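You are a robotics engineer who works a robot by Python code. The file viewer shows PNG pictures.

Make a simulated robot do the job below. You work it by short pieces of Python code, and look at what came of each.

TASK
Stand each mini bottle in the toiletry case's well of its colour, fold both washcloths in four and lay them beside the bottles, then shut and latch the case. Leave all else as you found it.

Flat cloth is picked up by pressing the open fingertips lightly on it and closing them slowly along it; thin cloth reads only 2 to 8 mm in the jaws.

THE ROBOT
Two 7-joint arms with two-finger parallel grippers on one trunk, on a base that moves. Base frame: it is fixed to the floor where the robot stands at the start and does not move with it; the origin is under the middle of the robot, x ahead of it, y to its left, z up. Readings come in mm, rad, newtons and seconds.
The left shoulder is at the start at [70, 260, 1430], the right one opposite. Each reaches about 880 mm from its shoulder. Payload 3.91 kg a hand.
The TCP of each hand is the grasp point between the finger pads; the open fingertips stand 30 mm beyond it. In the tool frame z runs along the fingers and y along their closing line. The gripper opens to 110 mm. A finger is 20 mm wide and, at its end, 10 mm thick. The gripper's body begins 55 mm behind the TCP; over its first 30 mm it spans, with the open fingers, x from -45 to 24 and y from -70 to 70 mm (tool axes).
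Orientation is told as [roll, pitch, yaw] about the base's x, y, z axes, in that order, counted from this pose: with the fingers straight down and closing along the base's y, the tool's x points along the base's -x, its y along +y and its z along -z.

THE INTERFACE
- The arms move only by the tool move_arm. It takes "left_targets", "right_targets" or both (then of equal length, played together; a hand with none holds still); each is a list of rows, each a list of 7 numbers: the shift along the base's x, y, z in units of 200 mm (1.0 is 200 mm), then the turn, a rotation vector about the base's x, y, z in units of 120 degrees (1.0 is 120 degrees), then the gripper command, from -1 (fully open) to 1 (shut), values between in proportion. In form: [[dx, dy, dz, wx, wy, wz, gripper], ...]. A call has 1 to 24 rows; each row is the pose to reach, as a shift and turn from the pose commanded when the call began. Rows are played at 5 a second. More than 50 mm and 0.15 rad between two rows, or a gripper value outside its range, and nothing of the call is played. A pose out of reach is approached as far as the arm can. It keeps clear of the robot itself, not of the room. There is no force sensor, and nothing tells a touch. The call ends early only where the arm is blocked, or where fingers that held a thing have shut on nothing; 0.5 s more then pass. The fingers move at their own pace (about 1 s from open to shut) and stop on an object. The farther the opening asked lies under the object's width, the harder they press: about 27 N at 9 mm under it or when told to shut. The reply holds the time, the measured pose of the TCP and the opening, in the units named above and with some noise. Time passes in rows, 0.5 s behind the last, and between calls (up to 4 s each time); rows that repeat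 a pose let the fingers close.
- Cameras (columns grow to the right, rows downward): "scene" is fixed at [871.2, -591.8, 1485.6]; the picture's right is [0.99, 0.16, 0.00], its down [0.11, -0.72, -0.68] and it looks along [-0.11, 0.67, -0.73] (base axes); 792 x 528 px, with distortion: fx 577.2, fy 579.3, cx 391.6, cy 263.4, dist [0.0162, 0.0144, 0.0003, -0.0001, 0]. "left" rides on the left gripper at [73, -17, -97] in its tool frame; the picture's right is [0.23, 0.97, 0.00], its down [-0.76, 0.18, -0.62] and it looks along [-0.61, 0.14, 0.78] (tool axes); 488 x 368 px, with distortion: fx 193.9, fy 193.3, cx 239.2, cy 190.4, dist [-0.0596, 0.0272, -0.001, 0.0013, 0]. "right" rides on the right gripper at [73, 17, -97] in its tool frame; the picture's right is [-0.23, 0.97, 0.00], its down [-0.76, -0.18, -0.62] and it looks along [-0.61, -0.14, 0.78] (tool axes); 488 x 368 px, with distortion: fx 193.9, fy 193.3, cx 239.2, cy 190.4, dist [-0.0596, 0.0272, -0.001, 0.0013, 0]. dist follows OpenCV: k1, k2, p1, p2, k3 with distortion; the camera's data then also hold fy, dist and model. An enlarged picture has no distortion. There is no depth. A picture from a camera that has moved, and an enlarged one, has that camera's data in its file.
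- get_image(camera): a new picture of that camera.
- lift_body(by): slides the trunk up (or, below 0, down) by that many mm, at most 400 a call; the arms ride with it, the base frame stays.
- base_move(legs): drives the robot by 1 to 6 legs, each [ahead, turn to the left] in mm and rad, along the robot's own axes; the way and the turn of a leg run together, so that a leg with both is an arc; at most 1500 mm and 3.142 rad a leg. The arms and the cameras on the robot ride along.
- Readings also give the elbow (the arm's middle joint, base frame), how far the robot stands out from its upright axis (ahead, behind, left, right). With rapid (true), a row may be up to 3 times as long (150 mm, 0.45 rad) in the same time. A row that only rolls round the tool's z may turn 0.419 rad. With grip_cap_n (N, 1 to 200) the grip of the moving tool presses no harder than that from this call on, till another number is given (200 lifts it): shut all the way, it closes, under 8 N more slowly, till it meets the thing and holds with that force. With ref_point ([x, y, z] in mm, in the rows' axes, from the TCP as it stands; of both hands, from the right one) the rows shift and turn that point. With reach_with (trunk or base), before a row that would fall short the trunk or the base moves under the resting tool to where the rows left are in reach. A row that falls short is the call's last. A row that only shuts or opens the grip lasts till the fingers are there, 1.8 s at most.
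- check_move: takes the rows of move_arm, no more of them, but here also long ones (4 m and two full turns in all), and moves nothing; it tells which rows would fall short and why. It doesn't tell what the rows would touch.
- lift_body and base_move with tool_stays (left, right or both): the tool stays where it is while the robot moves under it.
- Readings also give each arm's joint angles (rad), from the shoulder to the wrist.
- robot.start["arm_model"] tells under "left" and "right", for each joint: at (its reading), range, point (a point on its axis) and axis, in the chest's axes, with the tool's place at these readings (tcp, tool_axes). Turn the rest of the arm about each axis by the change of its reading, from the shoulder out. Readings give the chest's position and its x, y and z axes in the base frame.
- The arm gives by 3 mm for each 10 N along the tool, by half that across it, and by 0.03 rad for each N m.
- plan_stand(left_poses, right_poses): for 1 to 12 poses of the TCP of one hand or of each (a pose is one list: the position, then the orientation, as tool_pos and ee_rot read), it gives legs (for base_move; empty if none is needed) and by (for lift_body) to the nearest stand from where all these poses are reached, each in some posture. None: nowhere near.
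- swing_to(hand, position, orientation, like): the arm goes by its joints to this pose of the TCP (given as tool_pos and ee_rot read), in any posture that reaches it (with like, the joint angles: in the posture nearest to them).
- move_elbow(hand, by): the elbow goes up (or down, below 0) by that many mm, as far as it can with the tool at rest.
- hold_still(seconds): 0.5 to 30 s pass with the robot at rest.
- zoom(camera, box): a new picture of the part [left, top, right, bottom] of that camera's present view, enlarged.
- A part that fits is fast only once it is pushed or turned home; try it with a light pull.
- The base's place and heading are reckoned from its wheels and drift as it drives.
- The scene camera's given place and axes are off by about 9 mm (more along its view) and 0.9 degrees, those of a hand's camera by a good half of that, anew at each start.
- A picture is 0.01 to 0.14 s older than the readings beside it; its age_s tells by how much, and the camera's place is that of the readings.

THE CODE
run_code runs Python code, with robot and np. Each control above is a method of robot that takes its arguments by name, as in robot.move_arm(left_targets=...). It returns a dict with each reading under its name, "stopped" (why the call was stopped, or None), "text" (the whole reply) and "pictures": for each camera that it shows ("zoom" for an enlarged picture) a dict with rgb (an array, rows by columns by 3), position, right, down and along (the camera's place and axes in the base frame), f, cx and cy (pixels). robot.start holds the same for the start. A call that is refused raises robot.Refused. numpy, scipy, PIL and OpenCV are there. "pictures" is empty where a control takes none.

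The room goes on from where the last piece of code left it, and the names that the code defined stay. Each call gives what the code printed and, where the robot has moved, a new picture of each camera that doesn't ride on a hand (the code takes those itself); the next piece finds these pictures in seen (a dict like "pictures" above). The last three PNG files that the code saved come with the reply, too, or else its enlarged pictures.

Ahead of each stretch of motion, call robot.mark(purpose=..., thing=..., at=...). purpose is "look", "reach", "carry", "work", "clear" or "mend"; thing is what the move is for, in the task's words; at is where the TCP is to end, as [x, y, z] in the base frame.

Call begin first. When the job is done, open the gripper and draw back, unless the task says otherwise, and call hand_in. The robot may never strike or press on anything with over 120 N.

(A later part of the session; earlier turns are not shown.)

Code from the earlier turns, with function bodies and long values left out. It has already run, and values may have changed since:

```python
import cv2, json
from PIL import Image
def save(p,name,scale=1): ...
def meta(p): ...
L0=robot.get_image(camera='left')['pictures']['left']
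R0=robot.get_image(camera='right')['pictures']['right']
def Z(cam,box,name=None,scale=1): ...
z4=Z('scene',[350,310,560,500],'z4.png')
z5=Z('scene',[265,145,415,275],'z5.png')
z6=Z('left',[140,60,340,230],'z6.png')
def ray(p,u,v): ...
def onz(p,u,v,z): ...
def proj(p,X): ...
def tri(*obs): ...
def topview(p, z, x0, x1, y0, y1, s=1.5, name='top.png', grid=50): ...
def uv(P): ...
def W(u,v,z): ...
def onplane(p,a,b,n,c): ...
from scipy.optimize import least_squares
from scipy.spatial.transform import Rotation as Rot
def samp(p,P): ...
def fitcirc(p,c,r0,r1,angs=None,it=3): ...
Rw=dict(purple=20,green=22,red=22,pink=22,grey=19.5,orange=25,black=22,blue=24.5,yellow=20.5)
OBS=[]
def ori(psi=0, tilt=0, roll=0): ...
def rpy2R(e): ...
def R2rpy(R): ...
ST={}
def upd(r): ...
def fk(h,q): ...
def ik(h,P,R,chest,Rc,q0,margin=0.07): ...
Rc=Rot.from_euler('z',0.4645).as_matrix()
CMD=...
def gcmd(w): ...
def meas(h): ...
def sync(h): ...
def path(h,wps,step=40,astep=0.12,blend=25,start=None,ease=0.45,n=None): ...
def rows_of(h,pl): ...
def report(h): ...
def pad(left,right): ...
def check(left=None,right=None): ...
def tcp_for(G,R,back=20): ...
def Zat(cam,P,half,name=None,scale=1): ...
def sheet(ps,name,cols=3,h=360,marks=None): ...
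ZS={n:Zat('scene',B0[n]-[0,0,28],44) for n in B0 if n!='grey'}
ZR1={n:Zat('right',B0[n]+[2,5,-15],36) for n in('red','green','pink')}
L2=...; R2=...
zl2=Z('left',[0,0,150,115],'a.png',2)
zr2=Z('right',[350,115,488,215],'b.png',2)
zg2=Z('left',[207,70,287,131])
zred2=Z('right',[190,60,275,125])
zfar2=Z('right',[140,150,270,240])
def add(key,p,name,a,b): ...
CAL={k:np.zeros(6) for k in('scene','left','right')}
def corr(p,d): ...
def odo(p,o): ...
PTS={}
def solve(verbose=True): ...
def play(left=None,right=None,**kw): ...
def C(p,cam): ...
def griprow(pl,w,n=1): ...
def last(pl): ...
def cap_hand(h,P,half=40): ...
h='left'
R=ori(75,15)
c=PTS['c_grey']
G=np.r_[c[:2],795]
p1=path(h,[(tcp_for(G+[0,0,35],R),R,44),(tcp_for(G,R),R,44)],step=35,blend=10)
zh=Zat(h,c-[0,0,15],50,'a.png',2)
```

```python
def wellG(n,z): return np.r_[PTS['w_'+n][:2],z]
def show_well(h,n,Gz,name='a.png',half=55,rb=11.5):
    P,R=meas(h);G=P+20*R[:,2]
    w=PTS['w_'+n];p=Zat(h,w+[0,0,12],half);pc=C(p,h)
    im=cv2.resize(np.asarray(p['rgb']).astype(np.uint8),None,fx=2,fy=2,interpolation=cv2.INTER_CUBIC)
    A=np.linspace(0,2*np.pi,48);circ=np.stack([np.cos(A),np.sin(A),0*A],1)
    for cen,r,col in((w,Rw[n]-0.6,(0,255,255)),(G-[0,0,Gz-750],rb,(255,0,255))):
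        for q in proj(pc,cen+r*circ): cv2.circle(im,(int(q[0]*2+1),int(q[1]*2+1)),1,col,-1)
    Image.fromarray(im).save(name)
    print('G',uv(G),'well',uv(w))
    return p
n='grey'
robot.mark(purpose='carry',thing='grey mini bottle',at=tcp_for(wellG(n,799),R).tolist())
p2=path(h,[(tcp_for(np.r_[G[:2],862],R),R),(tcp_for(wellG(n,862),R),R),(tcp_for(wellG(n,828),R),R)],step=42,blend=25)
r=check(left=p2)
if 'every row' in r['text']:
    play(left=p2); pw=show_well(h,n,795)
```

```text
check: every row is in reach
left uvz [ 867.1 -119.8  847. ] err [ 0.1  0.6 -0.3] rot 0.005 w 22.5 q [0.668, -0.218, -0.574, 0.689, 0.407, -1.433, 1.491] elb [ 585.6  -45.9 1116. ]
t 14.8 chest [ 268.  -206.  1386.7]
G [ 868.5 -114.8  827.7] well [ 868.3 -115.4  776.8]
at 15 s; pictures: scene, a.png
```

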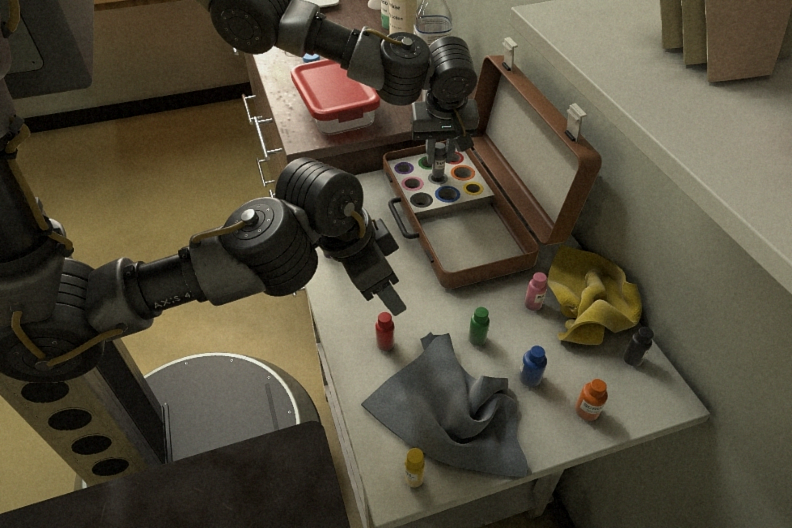

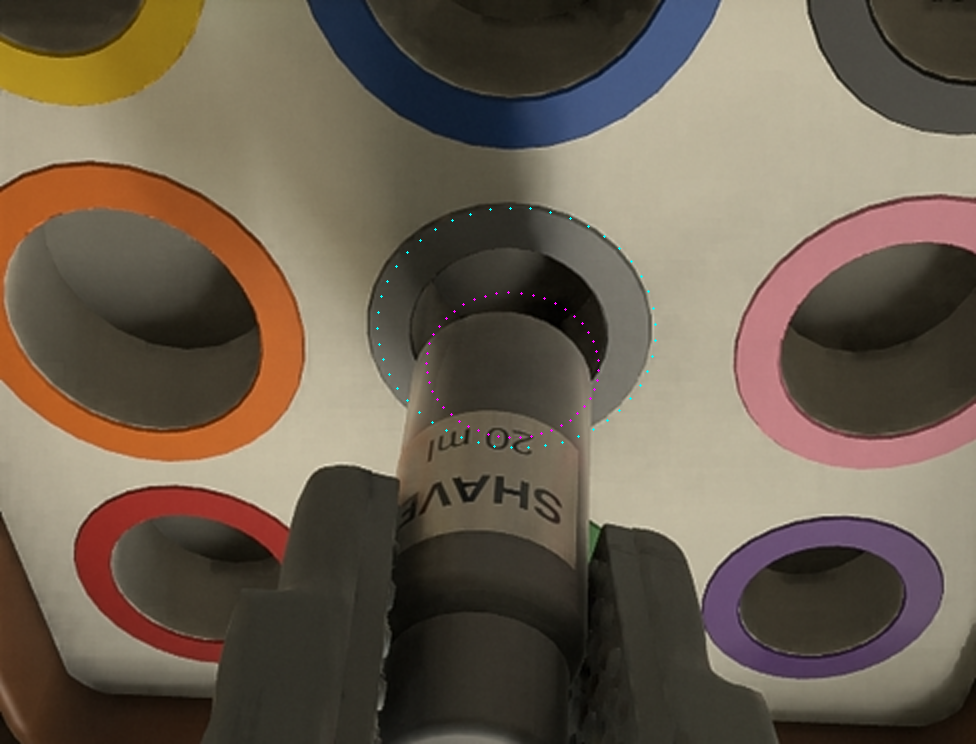

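```python
for m in ('orange','pink','purple'):
    pc=C(pw,'left');c_,R_,e,k=fitcirc(pc,PTS['w_'+m],Rw[m]-3,Rw[m]+2.5);print(m,uv(c_),R_,e,k);add('left',pw,'w_'+m,*proj(pc,c_)[0])
solve()
def overlay(p,cam,circs,scale=1):
    pc=C(p,cam);im=cv2.resize(np.asarray(p['rgb']).astype(np.uint8),None,fx=scale,fy=scale,interpolation=cv2.INTER_CUBIC)
    A=np.linspace(0,2*np.pi,40);circ=np.stack([np.cos(A),np.sin(A),0*A],1)
    for cen,r,col in circs:
        for q in proj(pc,cen+r*circ): cv2.circle(im,(int(q[0]*scale+scale/2),int(q[1]*scale+scale/2)),1,col,-1)
    return im
P,R_=meas(h);Gm=P+20*R_[:,2]
cs=[(PTS['w_grey'],19.3,(0,255,255)),(Gm-[0,0,45],11.5,(255,0,255)),(Gm+[0,0,22],9,(255,0,255))]
Image.fromarray(overlay(Zat('scene',PTS['w_grey']+[0,0,20],44),'scene',cs,2)).save('a.png')
Image.fromarray(overlay(Zat('right',PTS['w_grey']+[0,0,20],31),'right',cs,2)).save('b.png')
```

```text
orange [ 921.2 -116.5  776.8] 23.76332932064141 0.01297215359748094 67
pink [ 817.5 -115.   776.7] 21.265902666153504 0.004725001588939293 58
purple [818.2 -65.3 776.8] 19.28782647998002 0.01271581770208563 90
scene [-5.4  2.4  1.6] [0.04 0.39 1.02] sd [3.3 2.7 3.9]
left [-2.   0.3 -5. ] [ 0.08 -0.13 -0.4 ] sd [1.  1.4 1.5]
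right [-0.7 -1.5  0.3] [-0.09 -0.24 -0.06] sd [1.5 1.8 1.6]
odo [-1.5   -2.837 -0.011] rms 0.26 max 0.8
c_green [ 792.7 -468.4  816.6] [1.2 1.4 1.8]
c_grey [666.6 -55.9 818.5] [1.  1.3 2.2]
c_orange [ 886.  -628.7  817.2] [1.7 1.8 2.1]
c_pink [ 906.2 -436.   816.8] [1.3 1.4 1.8]
c_purple [ 624.8 -218.8  816.9] [1.1 1.3 1.9]
c_red [ 656.1 -431.1  817.3] [1.2 1.4 1.7]
t_cloth [ 591.6 -518.   752.1] [1.5 1.8 2.2]
t_corner [570.6 -17.8 748.9] [1.4 1.6 2.7]
w_black [ 816.2 -164.4  776.5] [0.7 0.7 1.8]
w_blue [ 868.1 -165.2  776.5] [0.7 0.7 1.8]
w_green [869.5 -65.1 776.6] [0.8 0.7 1.8]
w_grey [ 868.8 -115.2  776.5] [0.7 0.7 1.8]
w_orange [ 920.8 -115.9  776.5] [0.8 0.7 1.8]
w_pink [ 816.8 -114.4  776.5] [0.7 0.7 1.8]
w_purple [817.5 -64.4 776.5] [0.7 0.7 1.8]
w_red [921.5 -65.8 776.5] [0.8 0.8 1.8]
w_yellow [ 920.1 -166.   776.5] [0.8 0.8 1.8]
at 15 s; pictures: a.png, b.png
```

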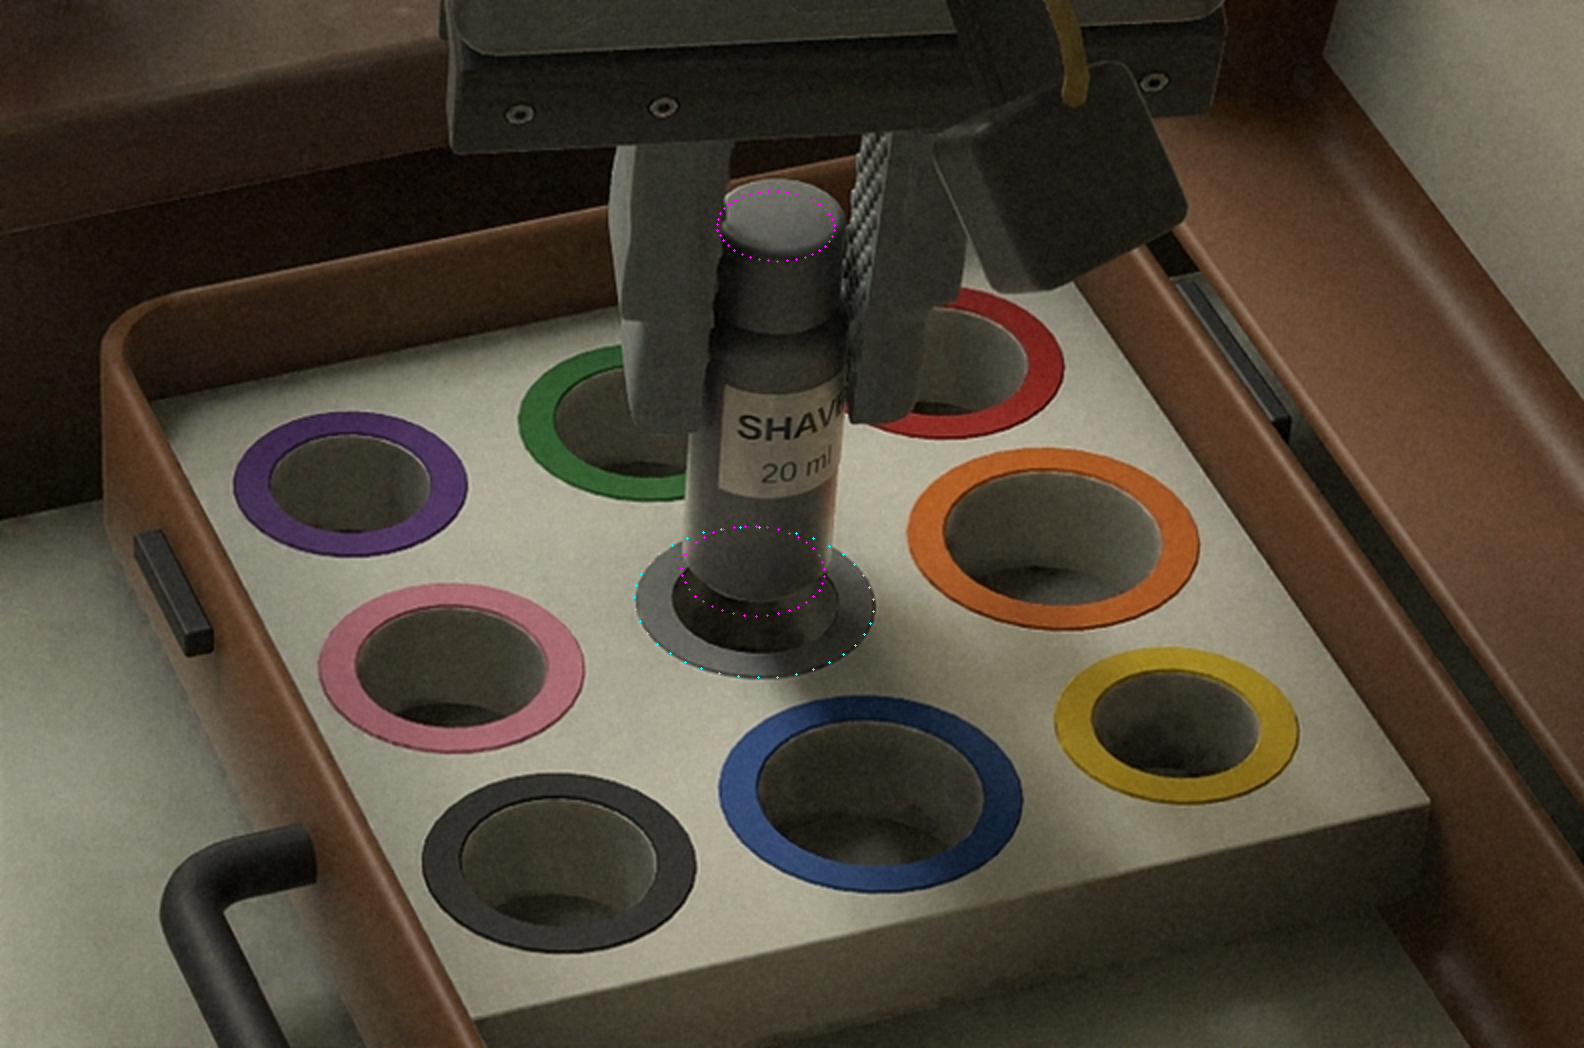

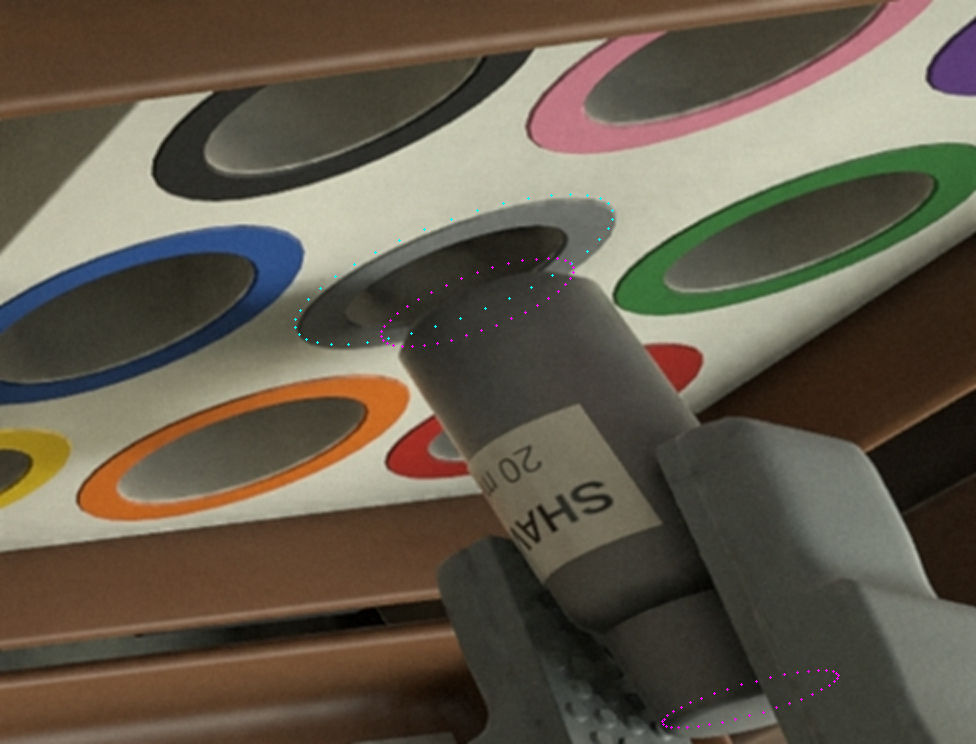

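```python
off=W(0,-1.3,0)
p3=path(h,[(tcp_for(wellG(n,822)+off,R),R),(tcp_for(wellG(n,798.5)+off,R),R)],step=12,blend=0)
ok=play(left=p3)
Image.fromarray(overlay(Zat('scene',PTS['w_grey']+[0,0,20],44),'scene',[],1)).save('a.png')
```

```text
left uvz [ 867.  -121.2  820.8] err [-0.5  0.3  3. ] rot 0.006 w 22.5 q [0.721, -0.265, -0.518, 0.469, 0.335, -1.276, 1.552] elb [ 596.7  -61.6 1133. ]
t 16.1 chest [ 266.4 -206.1 1386.9]
at 16 s; pictures: scene, a.png
```

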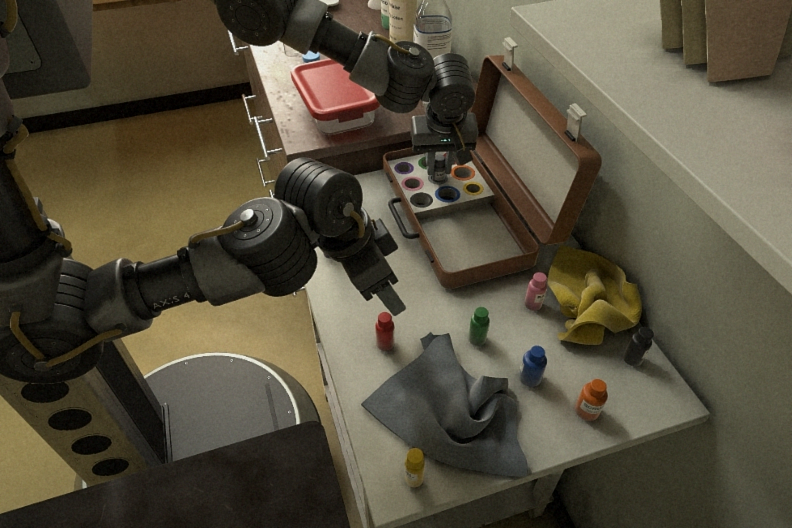

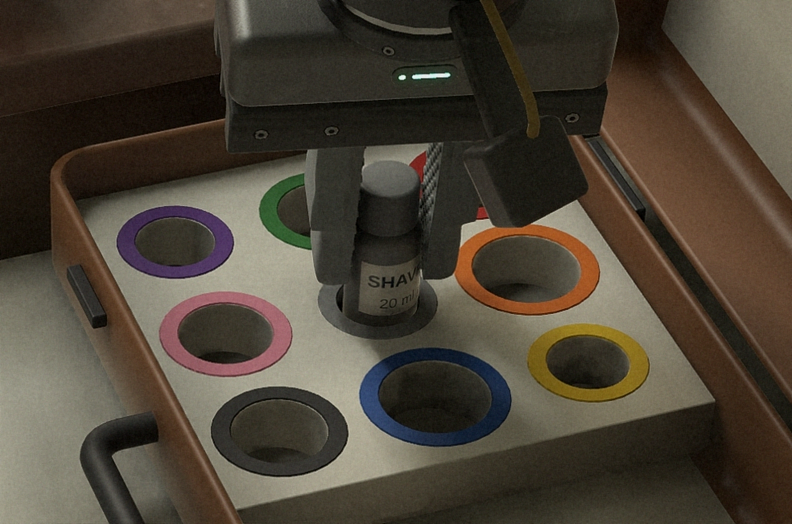

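```python
robot.mark(purpose='clear',thing='grey mini bottle',at=tcp_for(wellG(n,860),R).tolist())
P0=CMD[h]['P']+[0,0,2.5]
R2_=ori(10,15);c=PTS['c_purple'];G=np.r_[c[:2],796]
pa=[(P0,R,36)]
play(left=pa)
robot.mark(purpose='reach',thing='purple and red mini bottles',at=tcp_for(G,R2_).tolist())
pb=path(h,[(tcp_for(wellG(n,868),R),R,36),(tcp_for(G+[0,0,72],R2_),R2_,46),(tcp_for(G+[0,0,45],R2_),R2_,46)],step=45,astep=0.14,blend=20)
r=check(left=pb)
if 'every row' in r['text']:
    play(left=pb)
    zp=Zat(h,c-[0,0,15],40)
    Image.fromarray(overlay(zp,h,[(c,9,(0,255,255)),(np.r_[c[:2],750],11.5,(0,255,255))],2)).save('a.png')
    Image.fromarray(overlay(Zat('scene',PTS['w_grey']+[0,0,20],44),'scene',[],1)).save('b.png')
```

```text
left uvz [ 867.4 -121.7  820.3] err [-0.1 -0.2  0. ] rot 0.005 w 35.5 q [0.716, -0.264, -0.522, 0.48, 0.34, -1.283, 1.548] elb [ 595.8  -61.2 1132. ]
t 17.0 chest [ 268.  -206.2 1386.7]
check: every row is in reach
left uvz [ 619.2 -219.7  860. ] err [-0.5  0.  -0.3] rot 0.007 w 46.1 q [0.284, 0.087, -1.258, 1.703, 0.312, -1.677, 1.122] elb [ 454.7   56.4 1025. ]
t 19.8 chest [ 268.2 -206.4 1386.7]
at 20 s; pictures: scene, a.png, b.png
```

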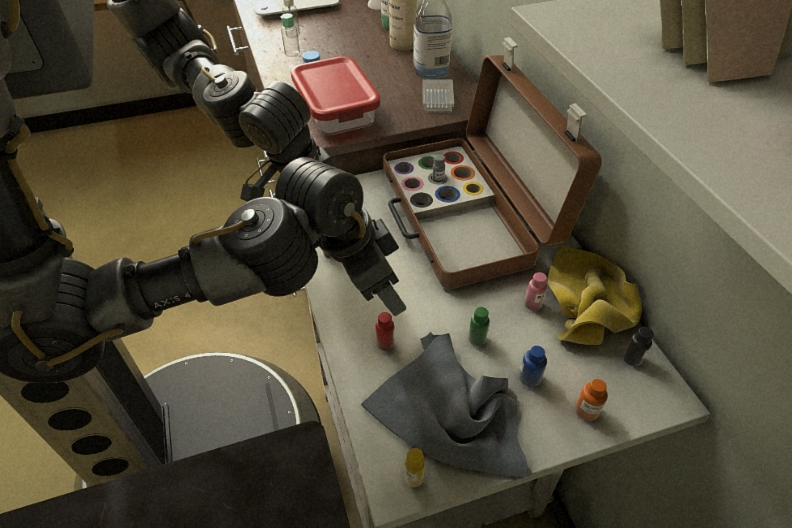

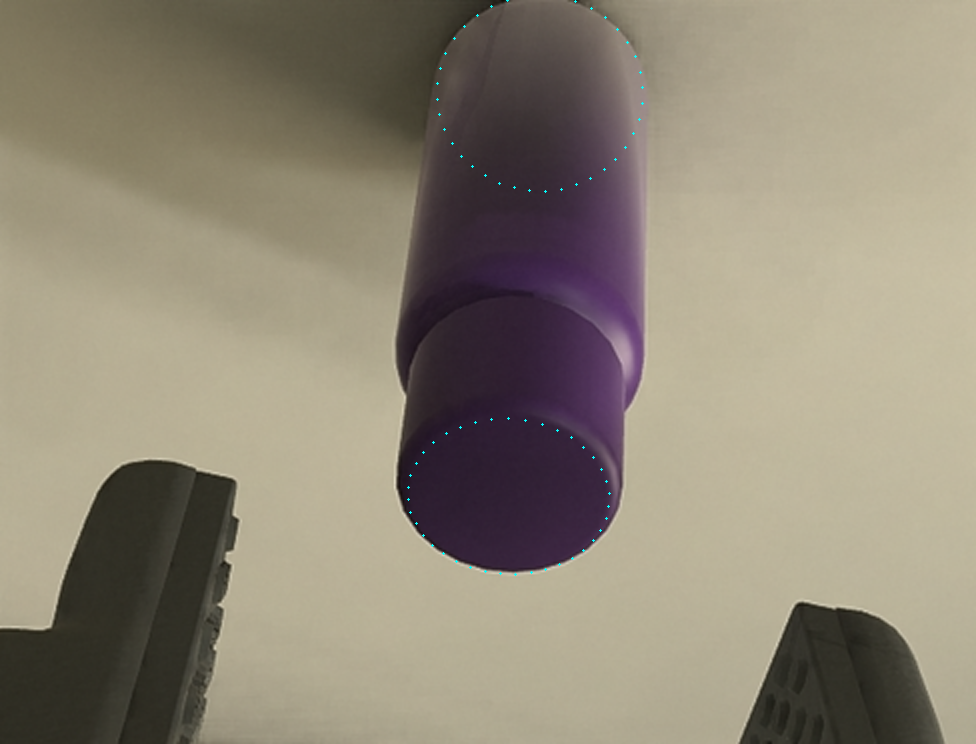

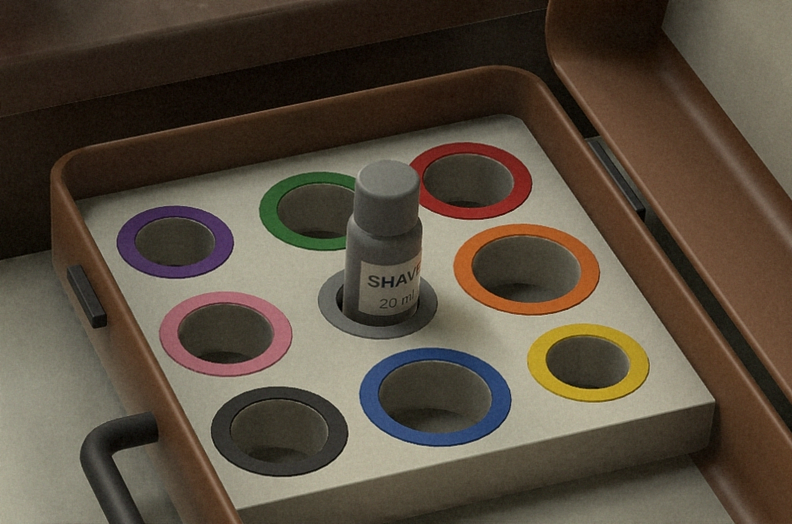

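```python
Rr=ori(5,22);cr=PTS['c_red'];Gr=np.r_[cr[:2],795]
p1=griprow(path('left',[(tcp_for(G,R2_),R2_,44)],step=30,n=4),8)
q1=griprow(path('right',[(tcp_for(Gr+[0,0,40],Rr),Rr,48),(tcp_for(Gr,Rr),Rr,48)],step=30,blend=10,n=4),12)
ok=play(p1,q1)
n='purple';R=ori(70,15)
robot.mark(purpose='carry',thing='purple mini bottle',at=tcp_for(wellG(n,802),R).tolist())
p2=path(h,[(tcp_for(np.r_[G[:2],868],R2_),R2_),(tcp_for(wellG(n,868)+W(0,-5,0),R),R),(tcp_for(wellG(n,829)+W(0,-0.7,0),R),R)],step=42,astep=0.14,blend=22)
r=check(left=p2)
if ok and 'every row' in r['text']:
    play(left=p2)
def cross(h,n,Gz,rb,other=True):
    P,R_=meas(h);Gm=P+20*R_[:,2];w=PTS['w_'+n]
    cs=[(w,Rw[n]-0.6,(0,255,255)),(Gm-[0,0,Gz-751.5],rb,(255,0,255))]
    print('G-well',(uv(Gm)-uv(w)).round(1))
    pw=Zat(h,w+[0,0,12],45)
    Image.fromarray(overlay(pw,h,cs,2)).save('a.png')
    Image.fromarray(overlay(Zat('scene',w+[0,0,20],44),'scene',cs,2)[250:850,400:1200]).save('b.png')
    return pw,cs
pw,cs=cross(h,n,796,11.5)
Image.fromarray(overlay(Zat('right',cr-[0,0,25],55),'right',[(cr,9,(0,255,255)),(np.r_[cr[:2],751],13.5,(0,255,255))],2)).save('c.png')
```

```text
left uvz [ 618.7 -219.   815.5] err [-1.   0.7  0.2] rot 0.004 w 22.5 q [0.241, 0.072, -1.234, 1.569, 0.304, -1.536, 1.101] elb [ 439.9   51.5 1020. ]
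right uvz [ 648.1 -431.6  813.5] err [-0.5  0.1  0. ] rot 0.002 w 26.4 q [-0.159, 0.346, -0.394, 1.854, -0.278, -1.196, 0.689] elb [ 307.4 -583.2 1026. ]
t 21.9 chest [ 267.8 -206.1 1386.1]
check: every row is in reach
left uvz [815.3 -69.8 847.9] err [-0.4  0.2 -0.4] rot 0.006 w 22.5 q [0.468, -0.017, -0.691, 1.159, 0.499, -1.618, 1.358] elb [ 530.6   26.9 1060. ]
t 24.7 chest [ 267.8 -206.3 1386.5]
G-well [-0.3 -0.5 52.1]
at 25 s; pictures: scene, a.png, b.png, c.png
```

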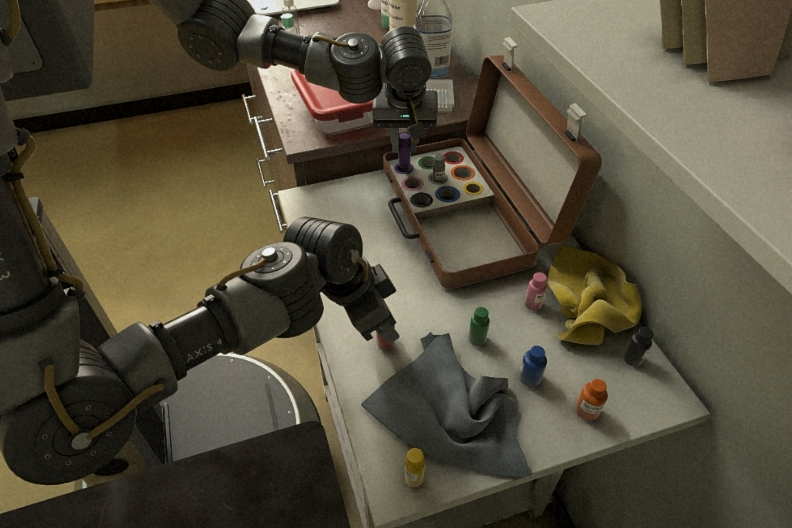

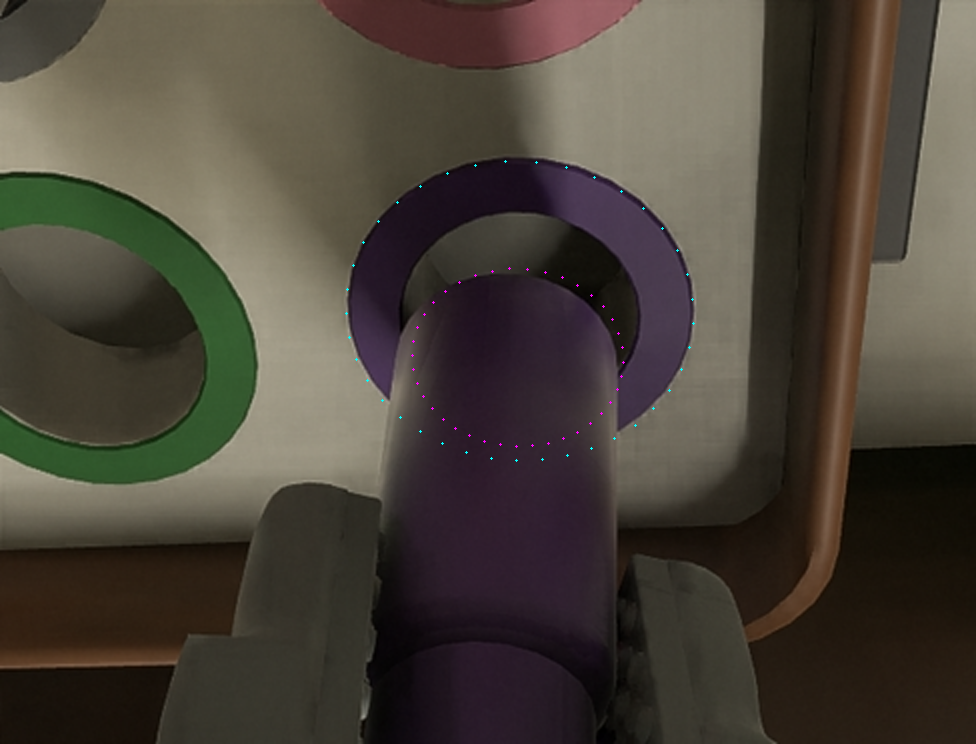

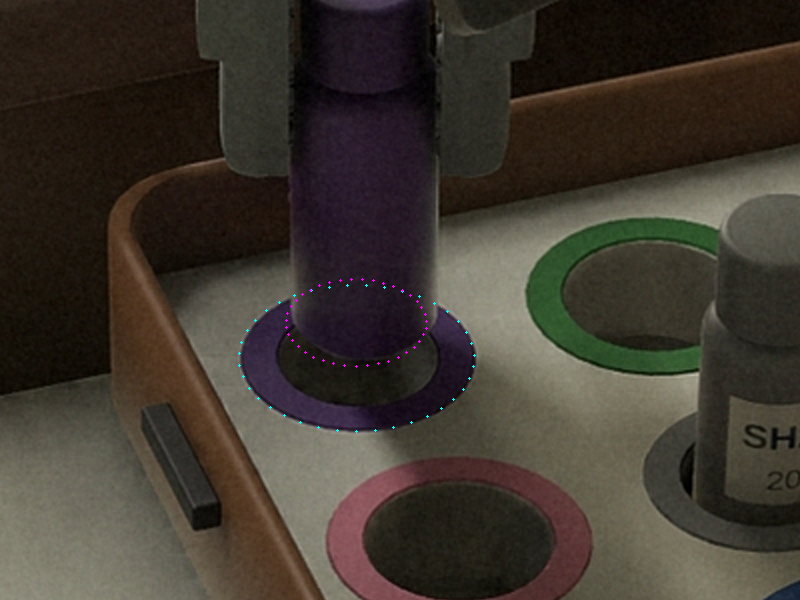

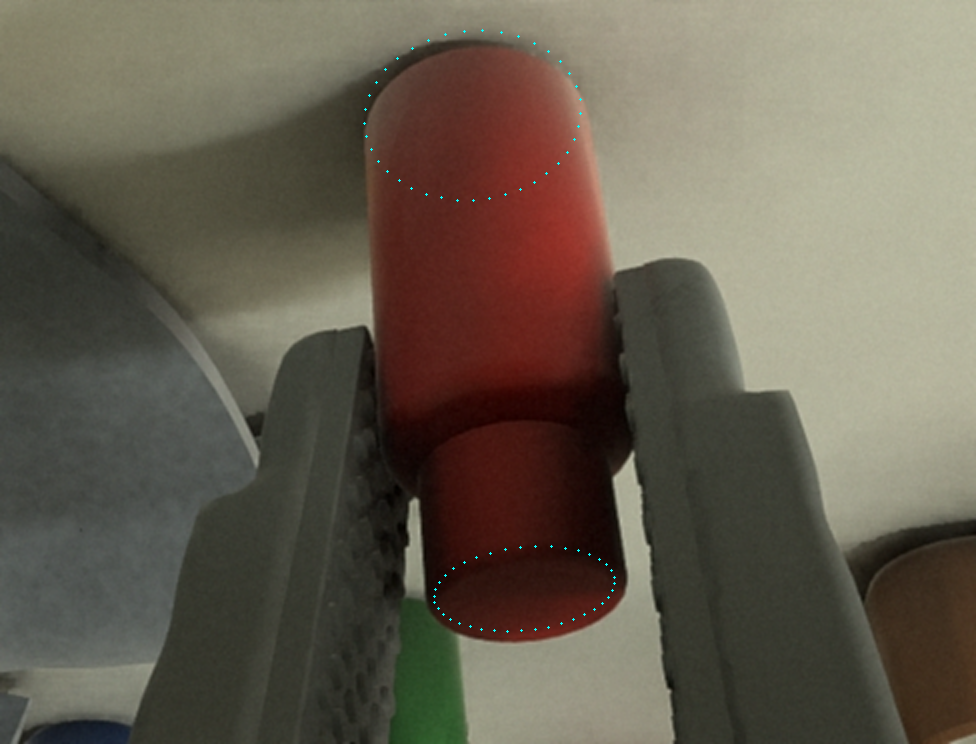

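```python
def setin(h,n,R,Gz,d,wopen):
    P=CMD[h]['P']+d; Pe=P.copy(); Pe[2]=tcp_for([0,0,Gz+6.5],R)[2]
    p3=path(h,[(P-[0,0,4],R),(Pe,R)],step=13,blend=0)
    ok=play(**{h:p3})
    P_,_=meas(h)
    if not ok or P_[2]-Pe[2]>4: print('NOT SEATED');return False
    robot.mark(purpose='clear',thing=n+' mini bottle',at=(Pe+[0,0,65]).tolist())
    return play(**{h:[(Pe,R,wopen)]})
ok=setin(h,n,R,796,W(-0.7,0.7,0),32)
Rp=ori(-5,35)
if ok:
    pb=path(h,[(tcp_for(wellG(n,868)+W(0,-5,0),R),R,33),(W(720,-80,915),ori(45,22),50),(W(590,-40,915),Rp,70)],step=45,astep=0.14,blend=20)
    r=check(left=pb)
    if 'every row' in r['text']: play(left=pb)
for zc in(1300,1270,1240,1210):
    ch=np.array(ST['chest position']);ch[2]=zc;out=[]
    for hh,G_,R_ in [('left',W(600,-40,900),Rp),('right',W(656,-431,795),Rr),('right',W(656,-431,880),Rr),('right',W(921,-66,880),ori(30,22)),('right',W(921,-66,802),ori(30,22)),('right',W(870,-65,802),ori(30,22)),('right',W(1005,-567,795),ori(0,25)),('right',W(630,-640,795),ori(-15,22)),('right',W(630,-640,880),ori(-15,22))]:
        q,e,pts=ik(hh,tcp_for(G_,R_),R_,ch,Rc,np.array(ST[hh+'_joint angles']),0.03);out.append((round(e),float(round(q[3],2)),float(round(q[5],2)),int(pts[3][2])))
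    print(zc,out)
```

```text
left uvz [814.9 -68.9 822.4] err [-0.1  0.4  0.6] rot 0.004 w 22.5 q [0.457, -0.049, -0.651, 1.065, 0.478, -1.524, 1.354] elb [ 527.4   16.1 1059. ]
t 25.8 chest [ 267.9 -206.2 1386.5]
left uvz [814.9 -69.1 822.2] err [-0.1  0.2  0.4] rot 0.007 w 32.5 q [0.457, -0.049, -0.653, 1.063, 0.48, -1.522, 1.354] elb [ 527.4   16.1 1059. ]
t 26.3 chest [ 267.9 -206.1 1386.4]
check: every row is in reach
left uvz [589.1 -38.1 915.3] err [-0.9  1.9  0.3] rot 0.005 w 70.5 q [0.955, 0.562, -2.126, 2.258, -0.374, -1.562, 2.344] elb [ 603.3  232.2 1180. ]
t 29.6 chest [ 267.6 -205.5 1386.4]
1300 [(7, 2.48, -1.74, 1075), (0, 2.12, -1.5, 925), (0, 2.34, -1.8, 922), (2, 0.53, -1.01, 1135), (17, 0.43, -0.84, 1104), (0, 0.74, -1.11, 1051), (0, 0.64, -0.94, 1063), (0, 2.03, -0.97, 1038), (0, 2.28, -1.84, 921)]
1270 [(30, 2.48, -1.83, 1003), (0, 2.2, -1.6, 894), (0, 2.41, -1.92, 892), (0, 0.6, -1.12, 1108), (10, 0.47, -0.91, 1085), (0, 0.86, -1.22, 1019), (0, 0.77, -1.06, 1027), (0, 2.12, -0.92, 1051), (0, 2.34, -1.95, 895)]
1240 [(50, 2.48, -1.98, 935), (0, 2.28, -1.71, 862), (0, 2.48, -1.98, 966), (0, 0.65, -1.18, 1088), (4, 0.51, -0.98, 1067), (0, 0.95, -1.32, 988), (0, 0.88, -1.17, 995), (0, 2.22, -1.76, 860), (2, 2.43, -1.98, 993)]
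1210 [(69, 2.48, -1.98, 884), (0, 2.35, -1.82, 832), (21, 2.48, -1.98, 1022), (0, 0.61, -1.14, 1087), (1, 0.54, -1.03, 1051), (0, 1.03, -1.41, 961), (0, 0.96, -1.27, 966), (0, 2.29, -1.86, 831), (12, 2.48, -1.98, 990)]
at 30 s; pictures: scene
```

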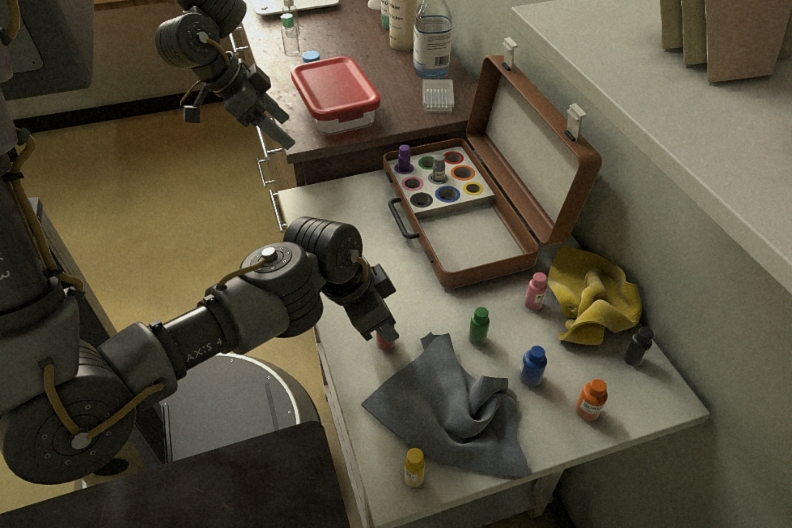

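```python
for P_,R_ in [(W(660,-80,860),ori(-5,30)),(W(650,-90,850),ori(-15,30)),(W(640,-100,840),ori(-10,25)),(W(520,-80,800),ori(-10,35)),(W(660,-90,870),ori(-15,40))]:
    q=np.array(ST['left_joint angles']);out=[]
    for zc in(1386,1340,1300,1260,1225):
        ch=np.array(ST['chest position']);ch[2]=zc
        q,e,pts=ik('left',P_,R_,ch,Rc,q,0.03);out.append(round(e))
    print(uv(P_),out,q.round(2),uv(pts[3]))
```

```text
[660. -80. 860.] [0, 5, 22, 37, 50] [ 1.04  0.55 -1.52  2.31 -1.44 -1.01  2.97] [ 632.5  225.  1055.7]
[650. -90. 850.] [0, 0, 5, 20, 30] [ 1.67  0.18 -2.54  2.35 -0.51 -1.05  2.97] [ 715.1  102.5 1236.5]
[ 640. -100.  840.] [0, 0, 16, 31, 44] [ 1.06  0.47 -1.59  2.27 -1.44 -0.93  2.97] [ 645.8  197.3 1053.5]
[520. -80. 800.] [2, 0, 0, 0, 0] [ 0.85  0.43 -2.15  2.44 -0.23 -1.87  2.17] [594.6 188.3 978.7]
[660. -90. 870.] [0, 0, 0, 0, 0] [ 1.05  0.56 -2.06  2.41  0.59 -1.61  1.21] [ 623.9  229.9 1046.2]
at 30 s; pictures: none, as the robot has not moved
```

```python
Rp=ori(-10,42);Rr2=ori(30,22)
pl=path('left',[(W(645,-85,885),Rp,80)],step=35)
pr=path('right',[(tcp_for(np.r_[Gr[:2],868],Rr),Rr),(tcp_for(W(800,-260,880),ori(22,22)),ori(22,22))],step=45,blend=25)
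r=check(pl,pr)
if 'every row' in r['text']:
    robot.mark(purpose='carry',thing='red mini bottle',at=tcp_for(wellG('red',802),Rr2).tolist())
    if play(pl,pr):
        r=upd(robot.lift_body(by=-165,tool_stays='both'));print(r['text']);report('left');report('right')
```

```text
check: every row is in reach
left uvz [644.9 -84.3 884.9] err [-0.1  0.7 -0.1] rot 0.004 w 78.5 q [1.176, 0.215, -2.438, 2.025, -0.464, -1.459, 2.766] elb [ 675.5  113.7 1221. ]
right uvz [ 792.7 -261.8  898. ] err [-0.4  1.  -0.5] rot 0.002 w 26.4 q [0.29, -0.026, -0.412, 1.552, -0.567, -1.421, 0.607] elb [ 471.9 -444.6 1032. ]
t 32.3 chest [ 268.  -206.  1386.4]
t: 33.7
left_tool_pos: [613.4, 216.0, 885.0]
left_ee_rot: [-0.003, -0.731, 0.297]
left_gripper_width: 78.5
left_joint angles: [1.061, 0.428, -2.122, 2.162, -0.492, -1.525, 2.44]
left_elbow: [489.0, 455.0, 1155.0]
right_tool_pos: [825.9, 124.9, 898.3]
right_ee_rot: [0.0, -0.384, 0.855]
right_gripper_width: 26.4
right_joint angles: [0.279, -0.127, -0.264, 1.656, -0.679, -1.58, 0.567]
right_elbow: [604.0, -155.0, 991.0]
right hand out of reach, approached as far as the arm can: row 1
trunk travel left (down, up): [-852.0, 88.0]
robot x, y, heading: [334.8, -59.6, 0.462]
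stands out: [550.0, 280.0, 470.0, 320.0]
chest position: [332.3, -62.6, 1342.2]
chest axes: [[0.894, 0.448, -0.0002], [-0.448, 0.894, 0.0001], [0.0002, 0.0, 1.0]]
left uvz [644.8 -84.9 885. ] err [-0.2  0.1  0. ] rot 0.003 w 78.5 q [1.061, 0.428, -2.122, 2.162, -0.492, -1.525, 2.44] elb [ 641.9  184.5 1155. ]
right uvz [ 793.  -262.3  898.3] err [-0.1  0.5 -0.2] rot 0.002 w 26.4 q [0.279, -0.127, -0.264, 1.656, -0.679, -1.58, 0.567] elb [ 468.5 -411.5  991. ]
at 34 s; pictures: scene
```

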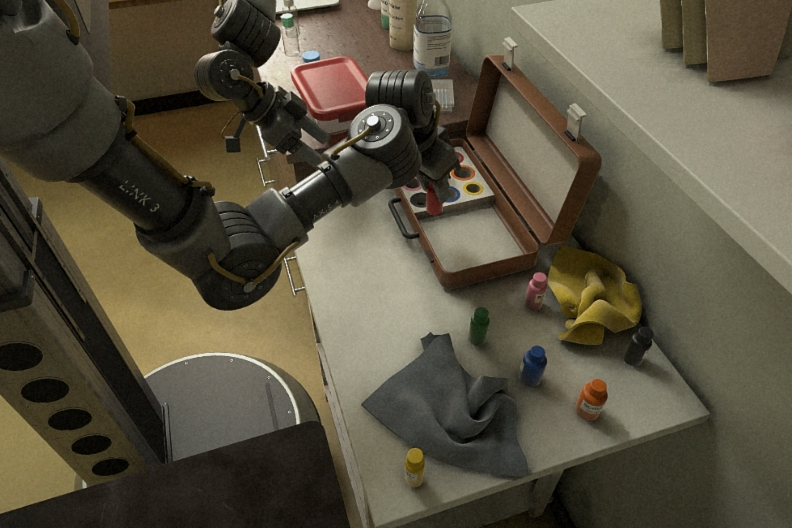

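```python
n='red'
p2=path('right',[(tcp_for(wellG(n,880)+W(-10,-8,0),Rr2),Rr2),(tcp_for(wellG(n,802),Rr2),Rr2)])
check(right=p2)
r=upd(robot.lift_body(by=-115,tool_stays='both'));print(r['text']);report('left');report('right')
check(right=p2)
```

```text
check: right hand would fall short: row 7, 8, 9 (row 7: the arm would meet the robot's body; short by 30.0 mm and 0.0 rad; the last pose is in reach with the trunk moved by -250.0 mm; with reach_with the robot looks for a place from which the rows are in reach)
t: 34.7
left_tool_pos: [613.7, 216.0, 885.1]
left_ee_rot: [-0.003, -0.733, 0.298]
left_gripper_width: 78.5
left_joint angles: [1.037, 0.456, -2.077, 2.185, -0.466, -1.536, 2.367]
left_elbow: [478.0, 461.0, 1143.0]
right_tool_pos: [825.8, 125.0, 898.2]
right_ee_rot: [0.0, -0.384, 0.857]
right_gripper_width: 26.4
right_joint angles: [0.278, -0.147, -0.243, 1.674, -0.686, -1.606, 0.552]
right_elbow: [601.0, -149.0, 984.0]
right hand out of reach, approached as far as the arm can: row 1
trunk travel left (down, up): [-845.0, 95.0]
robot x, y, heading: [334.8, -59.6, 0.462]
stands out: [550.0, 280.0, 480.0, 320.0]
chest position: [332.5, -62.9, 1334.7]
chest axes: [[0.894, 0.4481, -0.0002], [-0.4481, 0.894, 0.0003], [0.0003, -0.0002, 1.0]]
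left uvz [645.  -85.  885.1] err [0.  0.  0.1] rot 0.002 w 78.5 q [1.037, 0.456, -2.077, 2.185, -0.466, -1.536, 2.367] elb [ 634.9  194.9 1143. ]
right uvz [ 793.  -262.1  898.2] err [-0.1  0.7 -0.3] rot 0.004 w 26.4 q [0.278, -0.147, -0.243, 1.674, -0.686, -1.606, 0.552] elb [ 468.6 -404.8  984. ]
check: right hand would fall short: row 6, 7, 8, 9 (row 6: the arm would meet the robot's body; short by 21.0 mm and 0.017 rad; the last pose is in reach with the trunk moved by -250.0 mm; with reach_with the robot looks for a place from which the rows are in reach)
at 35 s; pictures: scene
```

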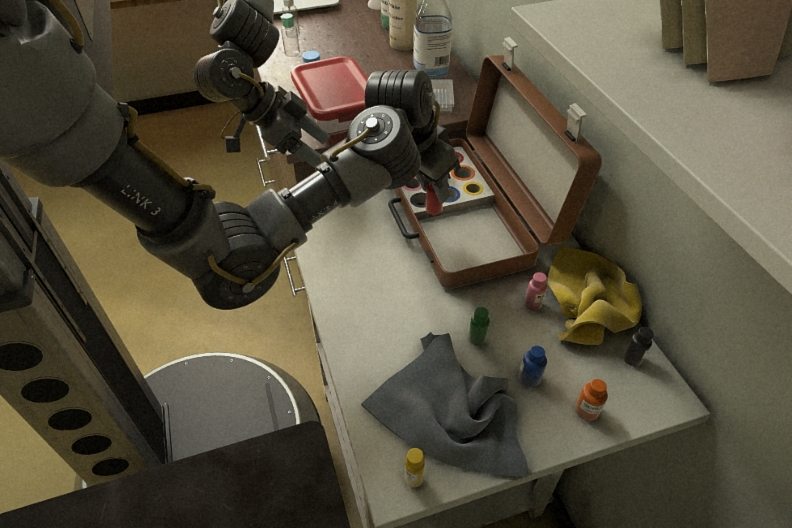

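```python
print(robot.plan_stand(right_poses=[list(map(float,np.r_[tcp_for(G_,R_),R2rpy(R_)])) for G_,R_ in [(wellG('red',802),Rr2),(W(1005,-567,795),ori(0,22)),(W(630,-643,795),ori(-15,22))]]))
r=upd(robot.base_move(legs=[[0,0.35]],tool_stays='both'));print(r['text']);report('left');report('right')
check(right=p2)
L3=robot.get_image(camera='left')['pictures']['left']
R3=robot.get_image(camera='right')['pictures']['right']
save(L3,'l.png',2);save(R3,'r.png',2)
```

```text
{'stopped': None, 'text': 'legs: [[0.0, 0.524]]\nby: -100.0', 'legs': [[0.0, 0.524]], 'by': -100.0, 'pictures': {}}
t: 38.4
left_tool_pos: [613.6, 216.2, 884.8]
left_ee_rot: [0.002, -0.733, 0.295]
left_gripper_width: 78.5
left_joint angles: [1.108, 0.175, -2.049, 1.977, -0.517, -1.281, 2.234]
left_elbow: [391.0, 434.0, 1154.0]
right_tool_pos: [826.2, 125.2, 898.0]
right_ee_rot: [-0.002, -0.382, 0.855]
right_gripper_width: 26.4
right_joint angles: [0.072, -0.152, 0.194, 1.995, -0.627, -1.688, 0.354]
right_elbow: [572.0, -114.0, 963.0]
trunk travel left (down, up): [-845.0, 95.0]
robot x, y, heading: [331.3, -61.7, 0.815]
stands out: [500.0, 280.0, 370.0, 320.0]
chest position: [332.2, -62.4, 1335.2]
chest axes: [[0.687, 0.7267, -0.0002], [-0.7267, 0.687, 0.0], [0.0001, 0.0001, 1.0]]
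left uvz [645.  -84.8 884.8] err [ 0.   0.2 -0.2] rot 0.002 w 78.5 q [1.108, 0.175, -2.049, 1.977, -0.517, -1.281, 2.234] elb [ 545.   210.1 1154. ]
right uvz [ 793.4 -262.1  898. ] err [ 0.3  0.7 -0.5] rot 0.003 w 26.4 q [0.072, -0.152, 0.194, 1.995, -0.627, -1.688, 0.354] elb [ 458.5 -360.5  963. ]
check: every row is in reach
at 38 s; pictures: scene, l.png, r.png
```

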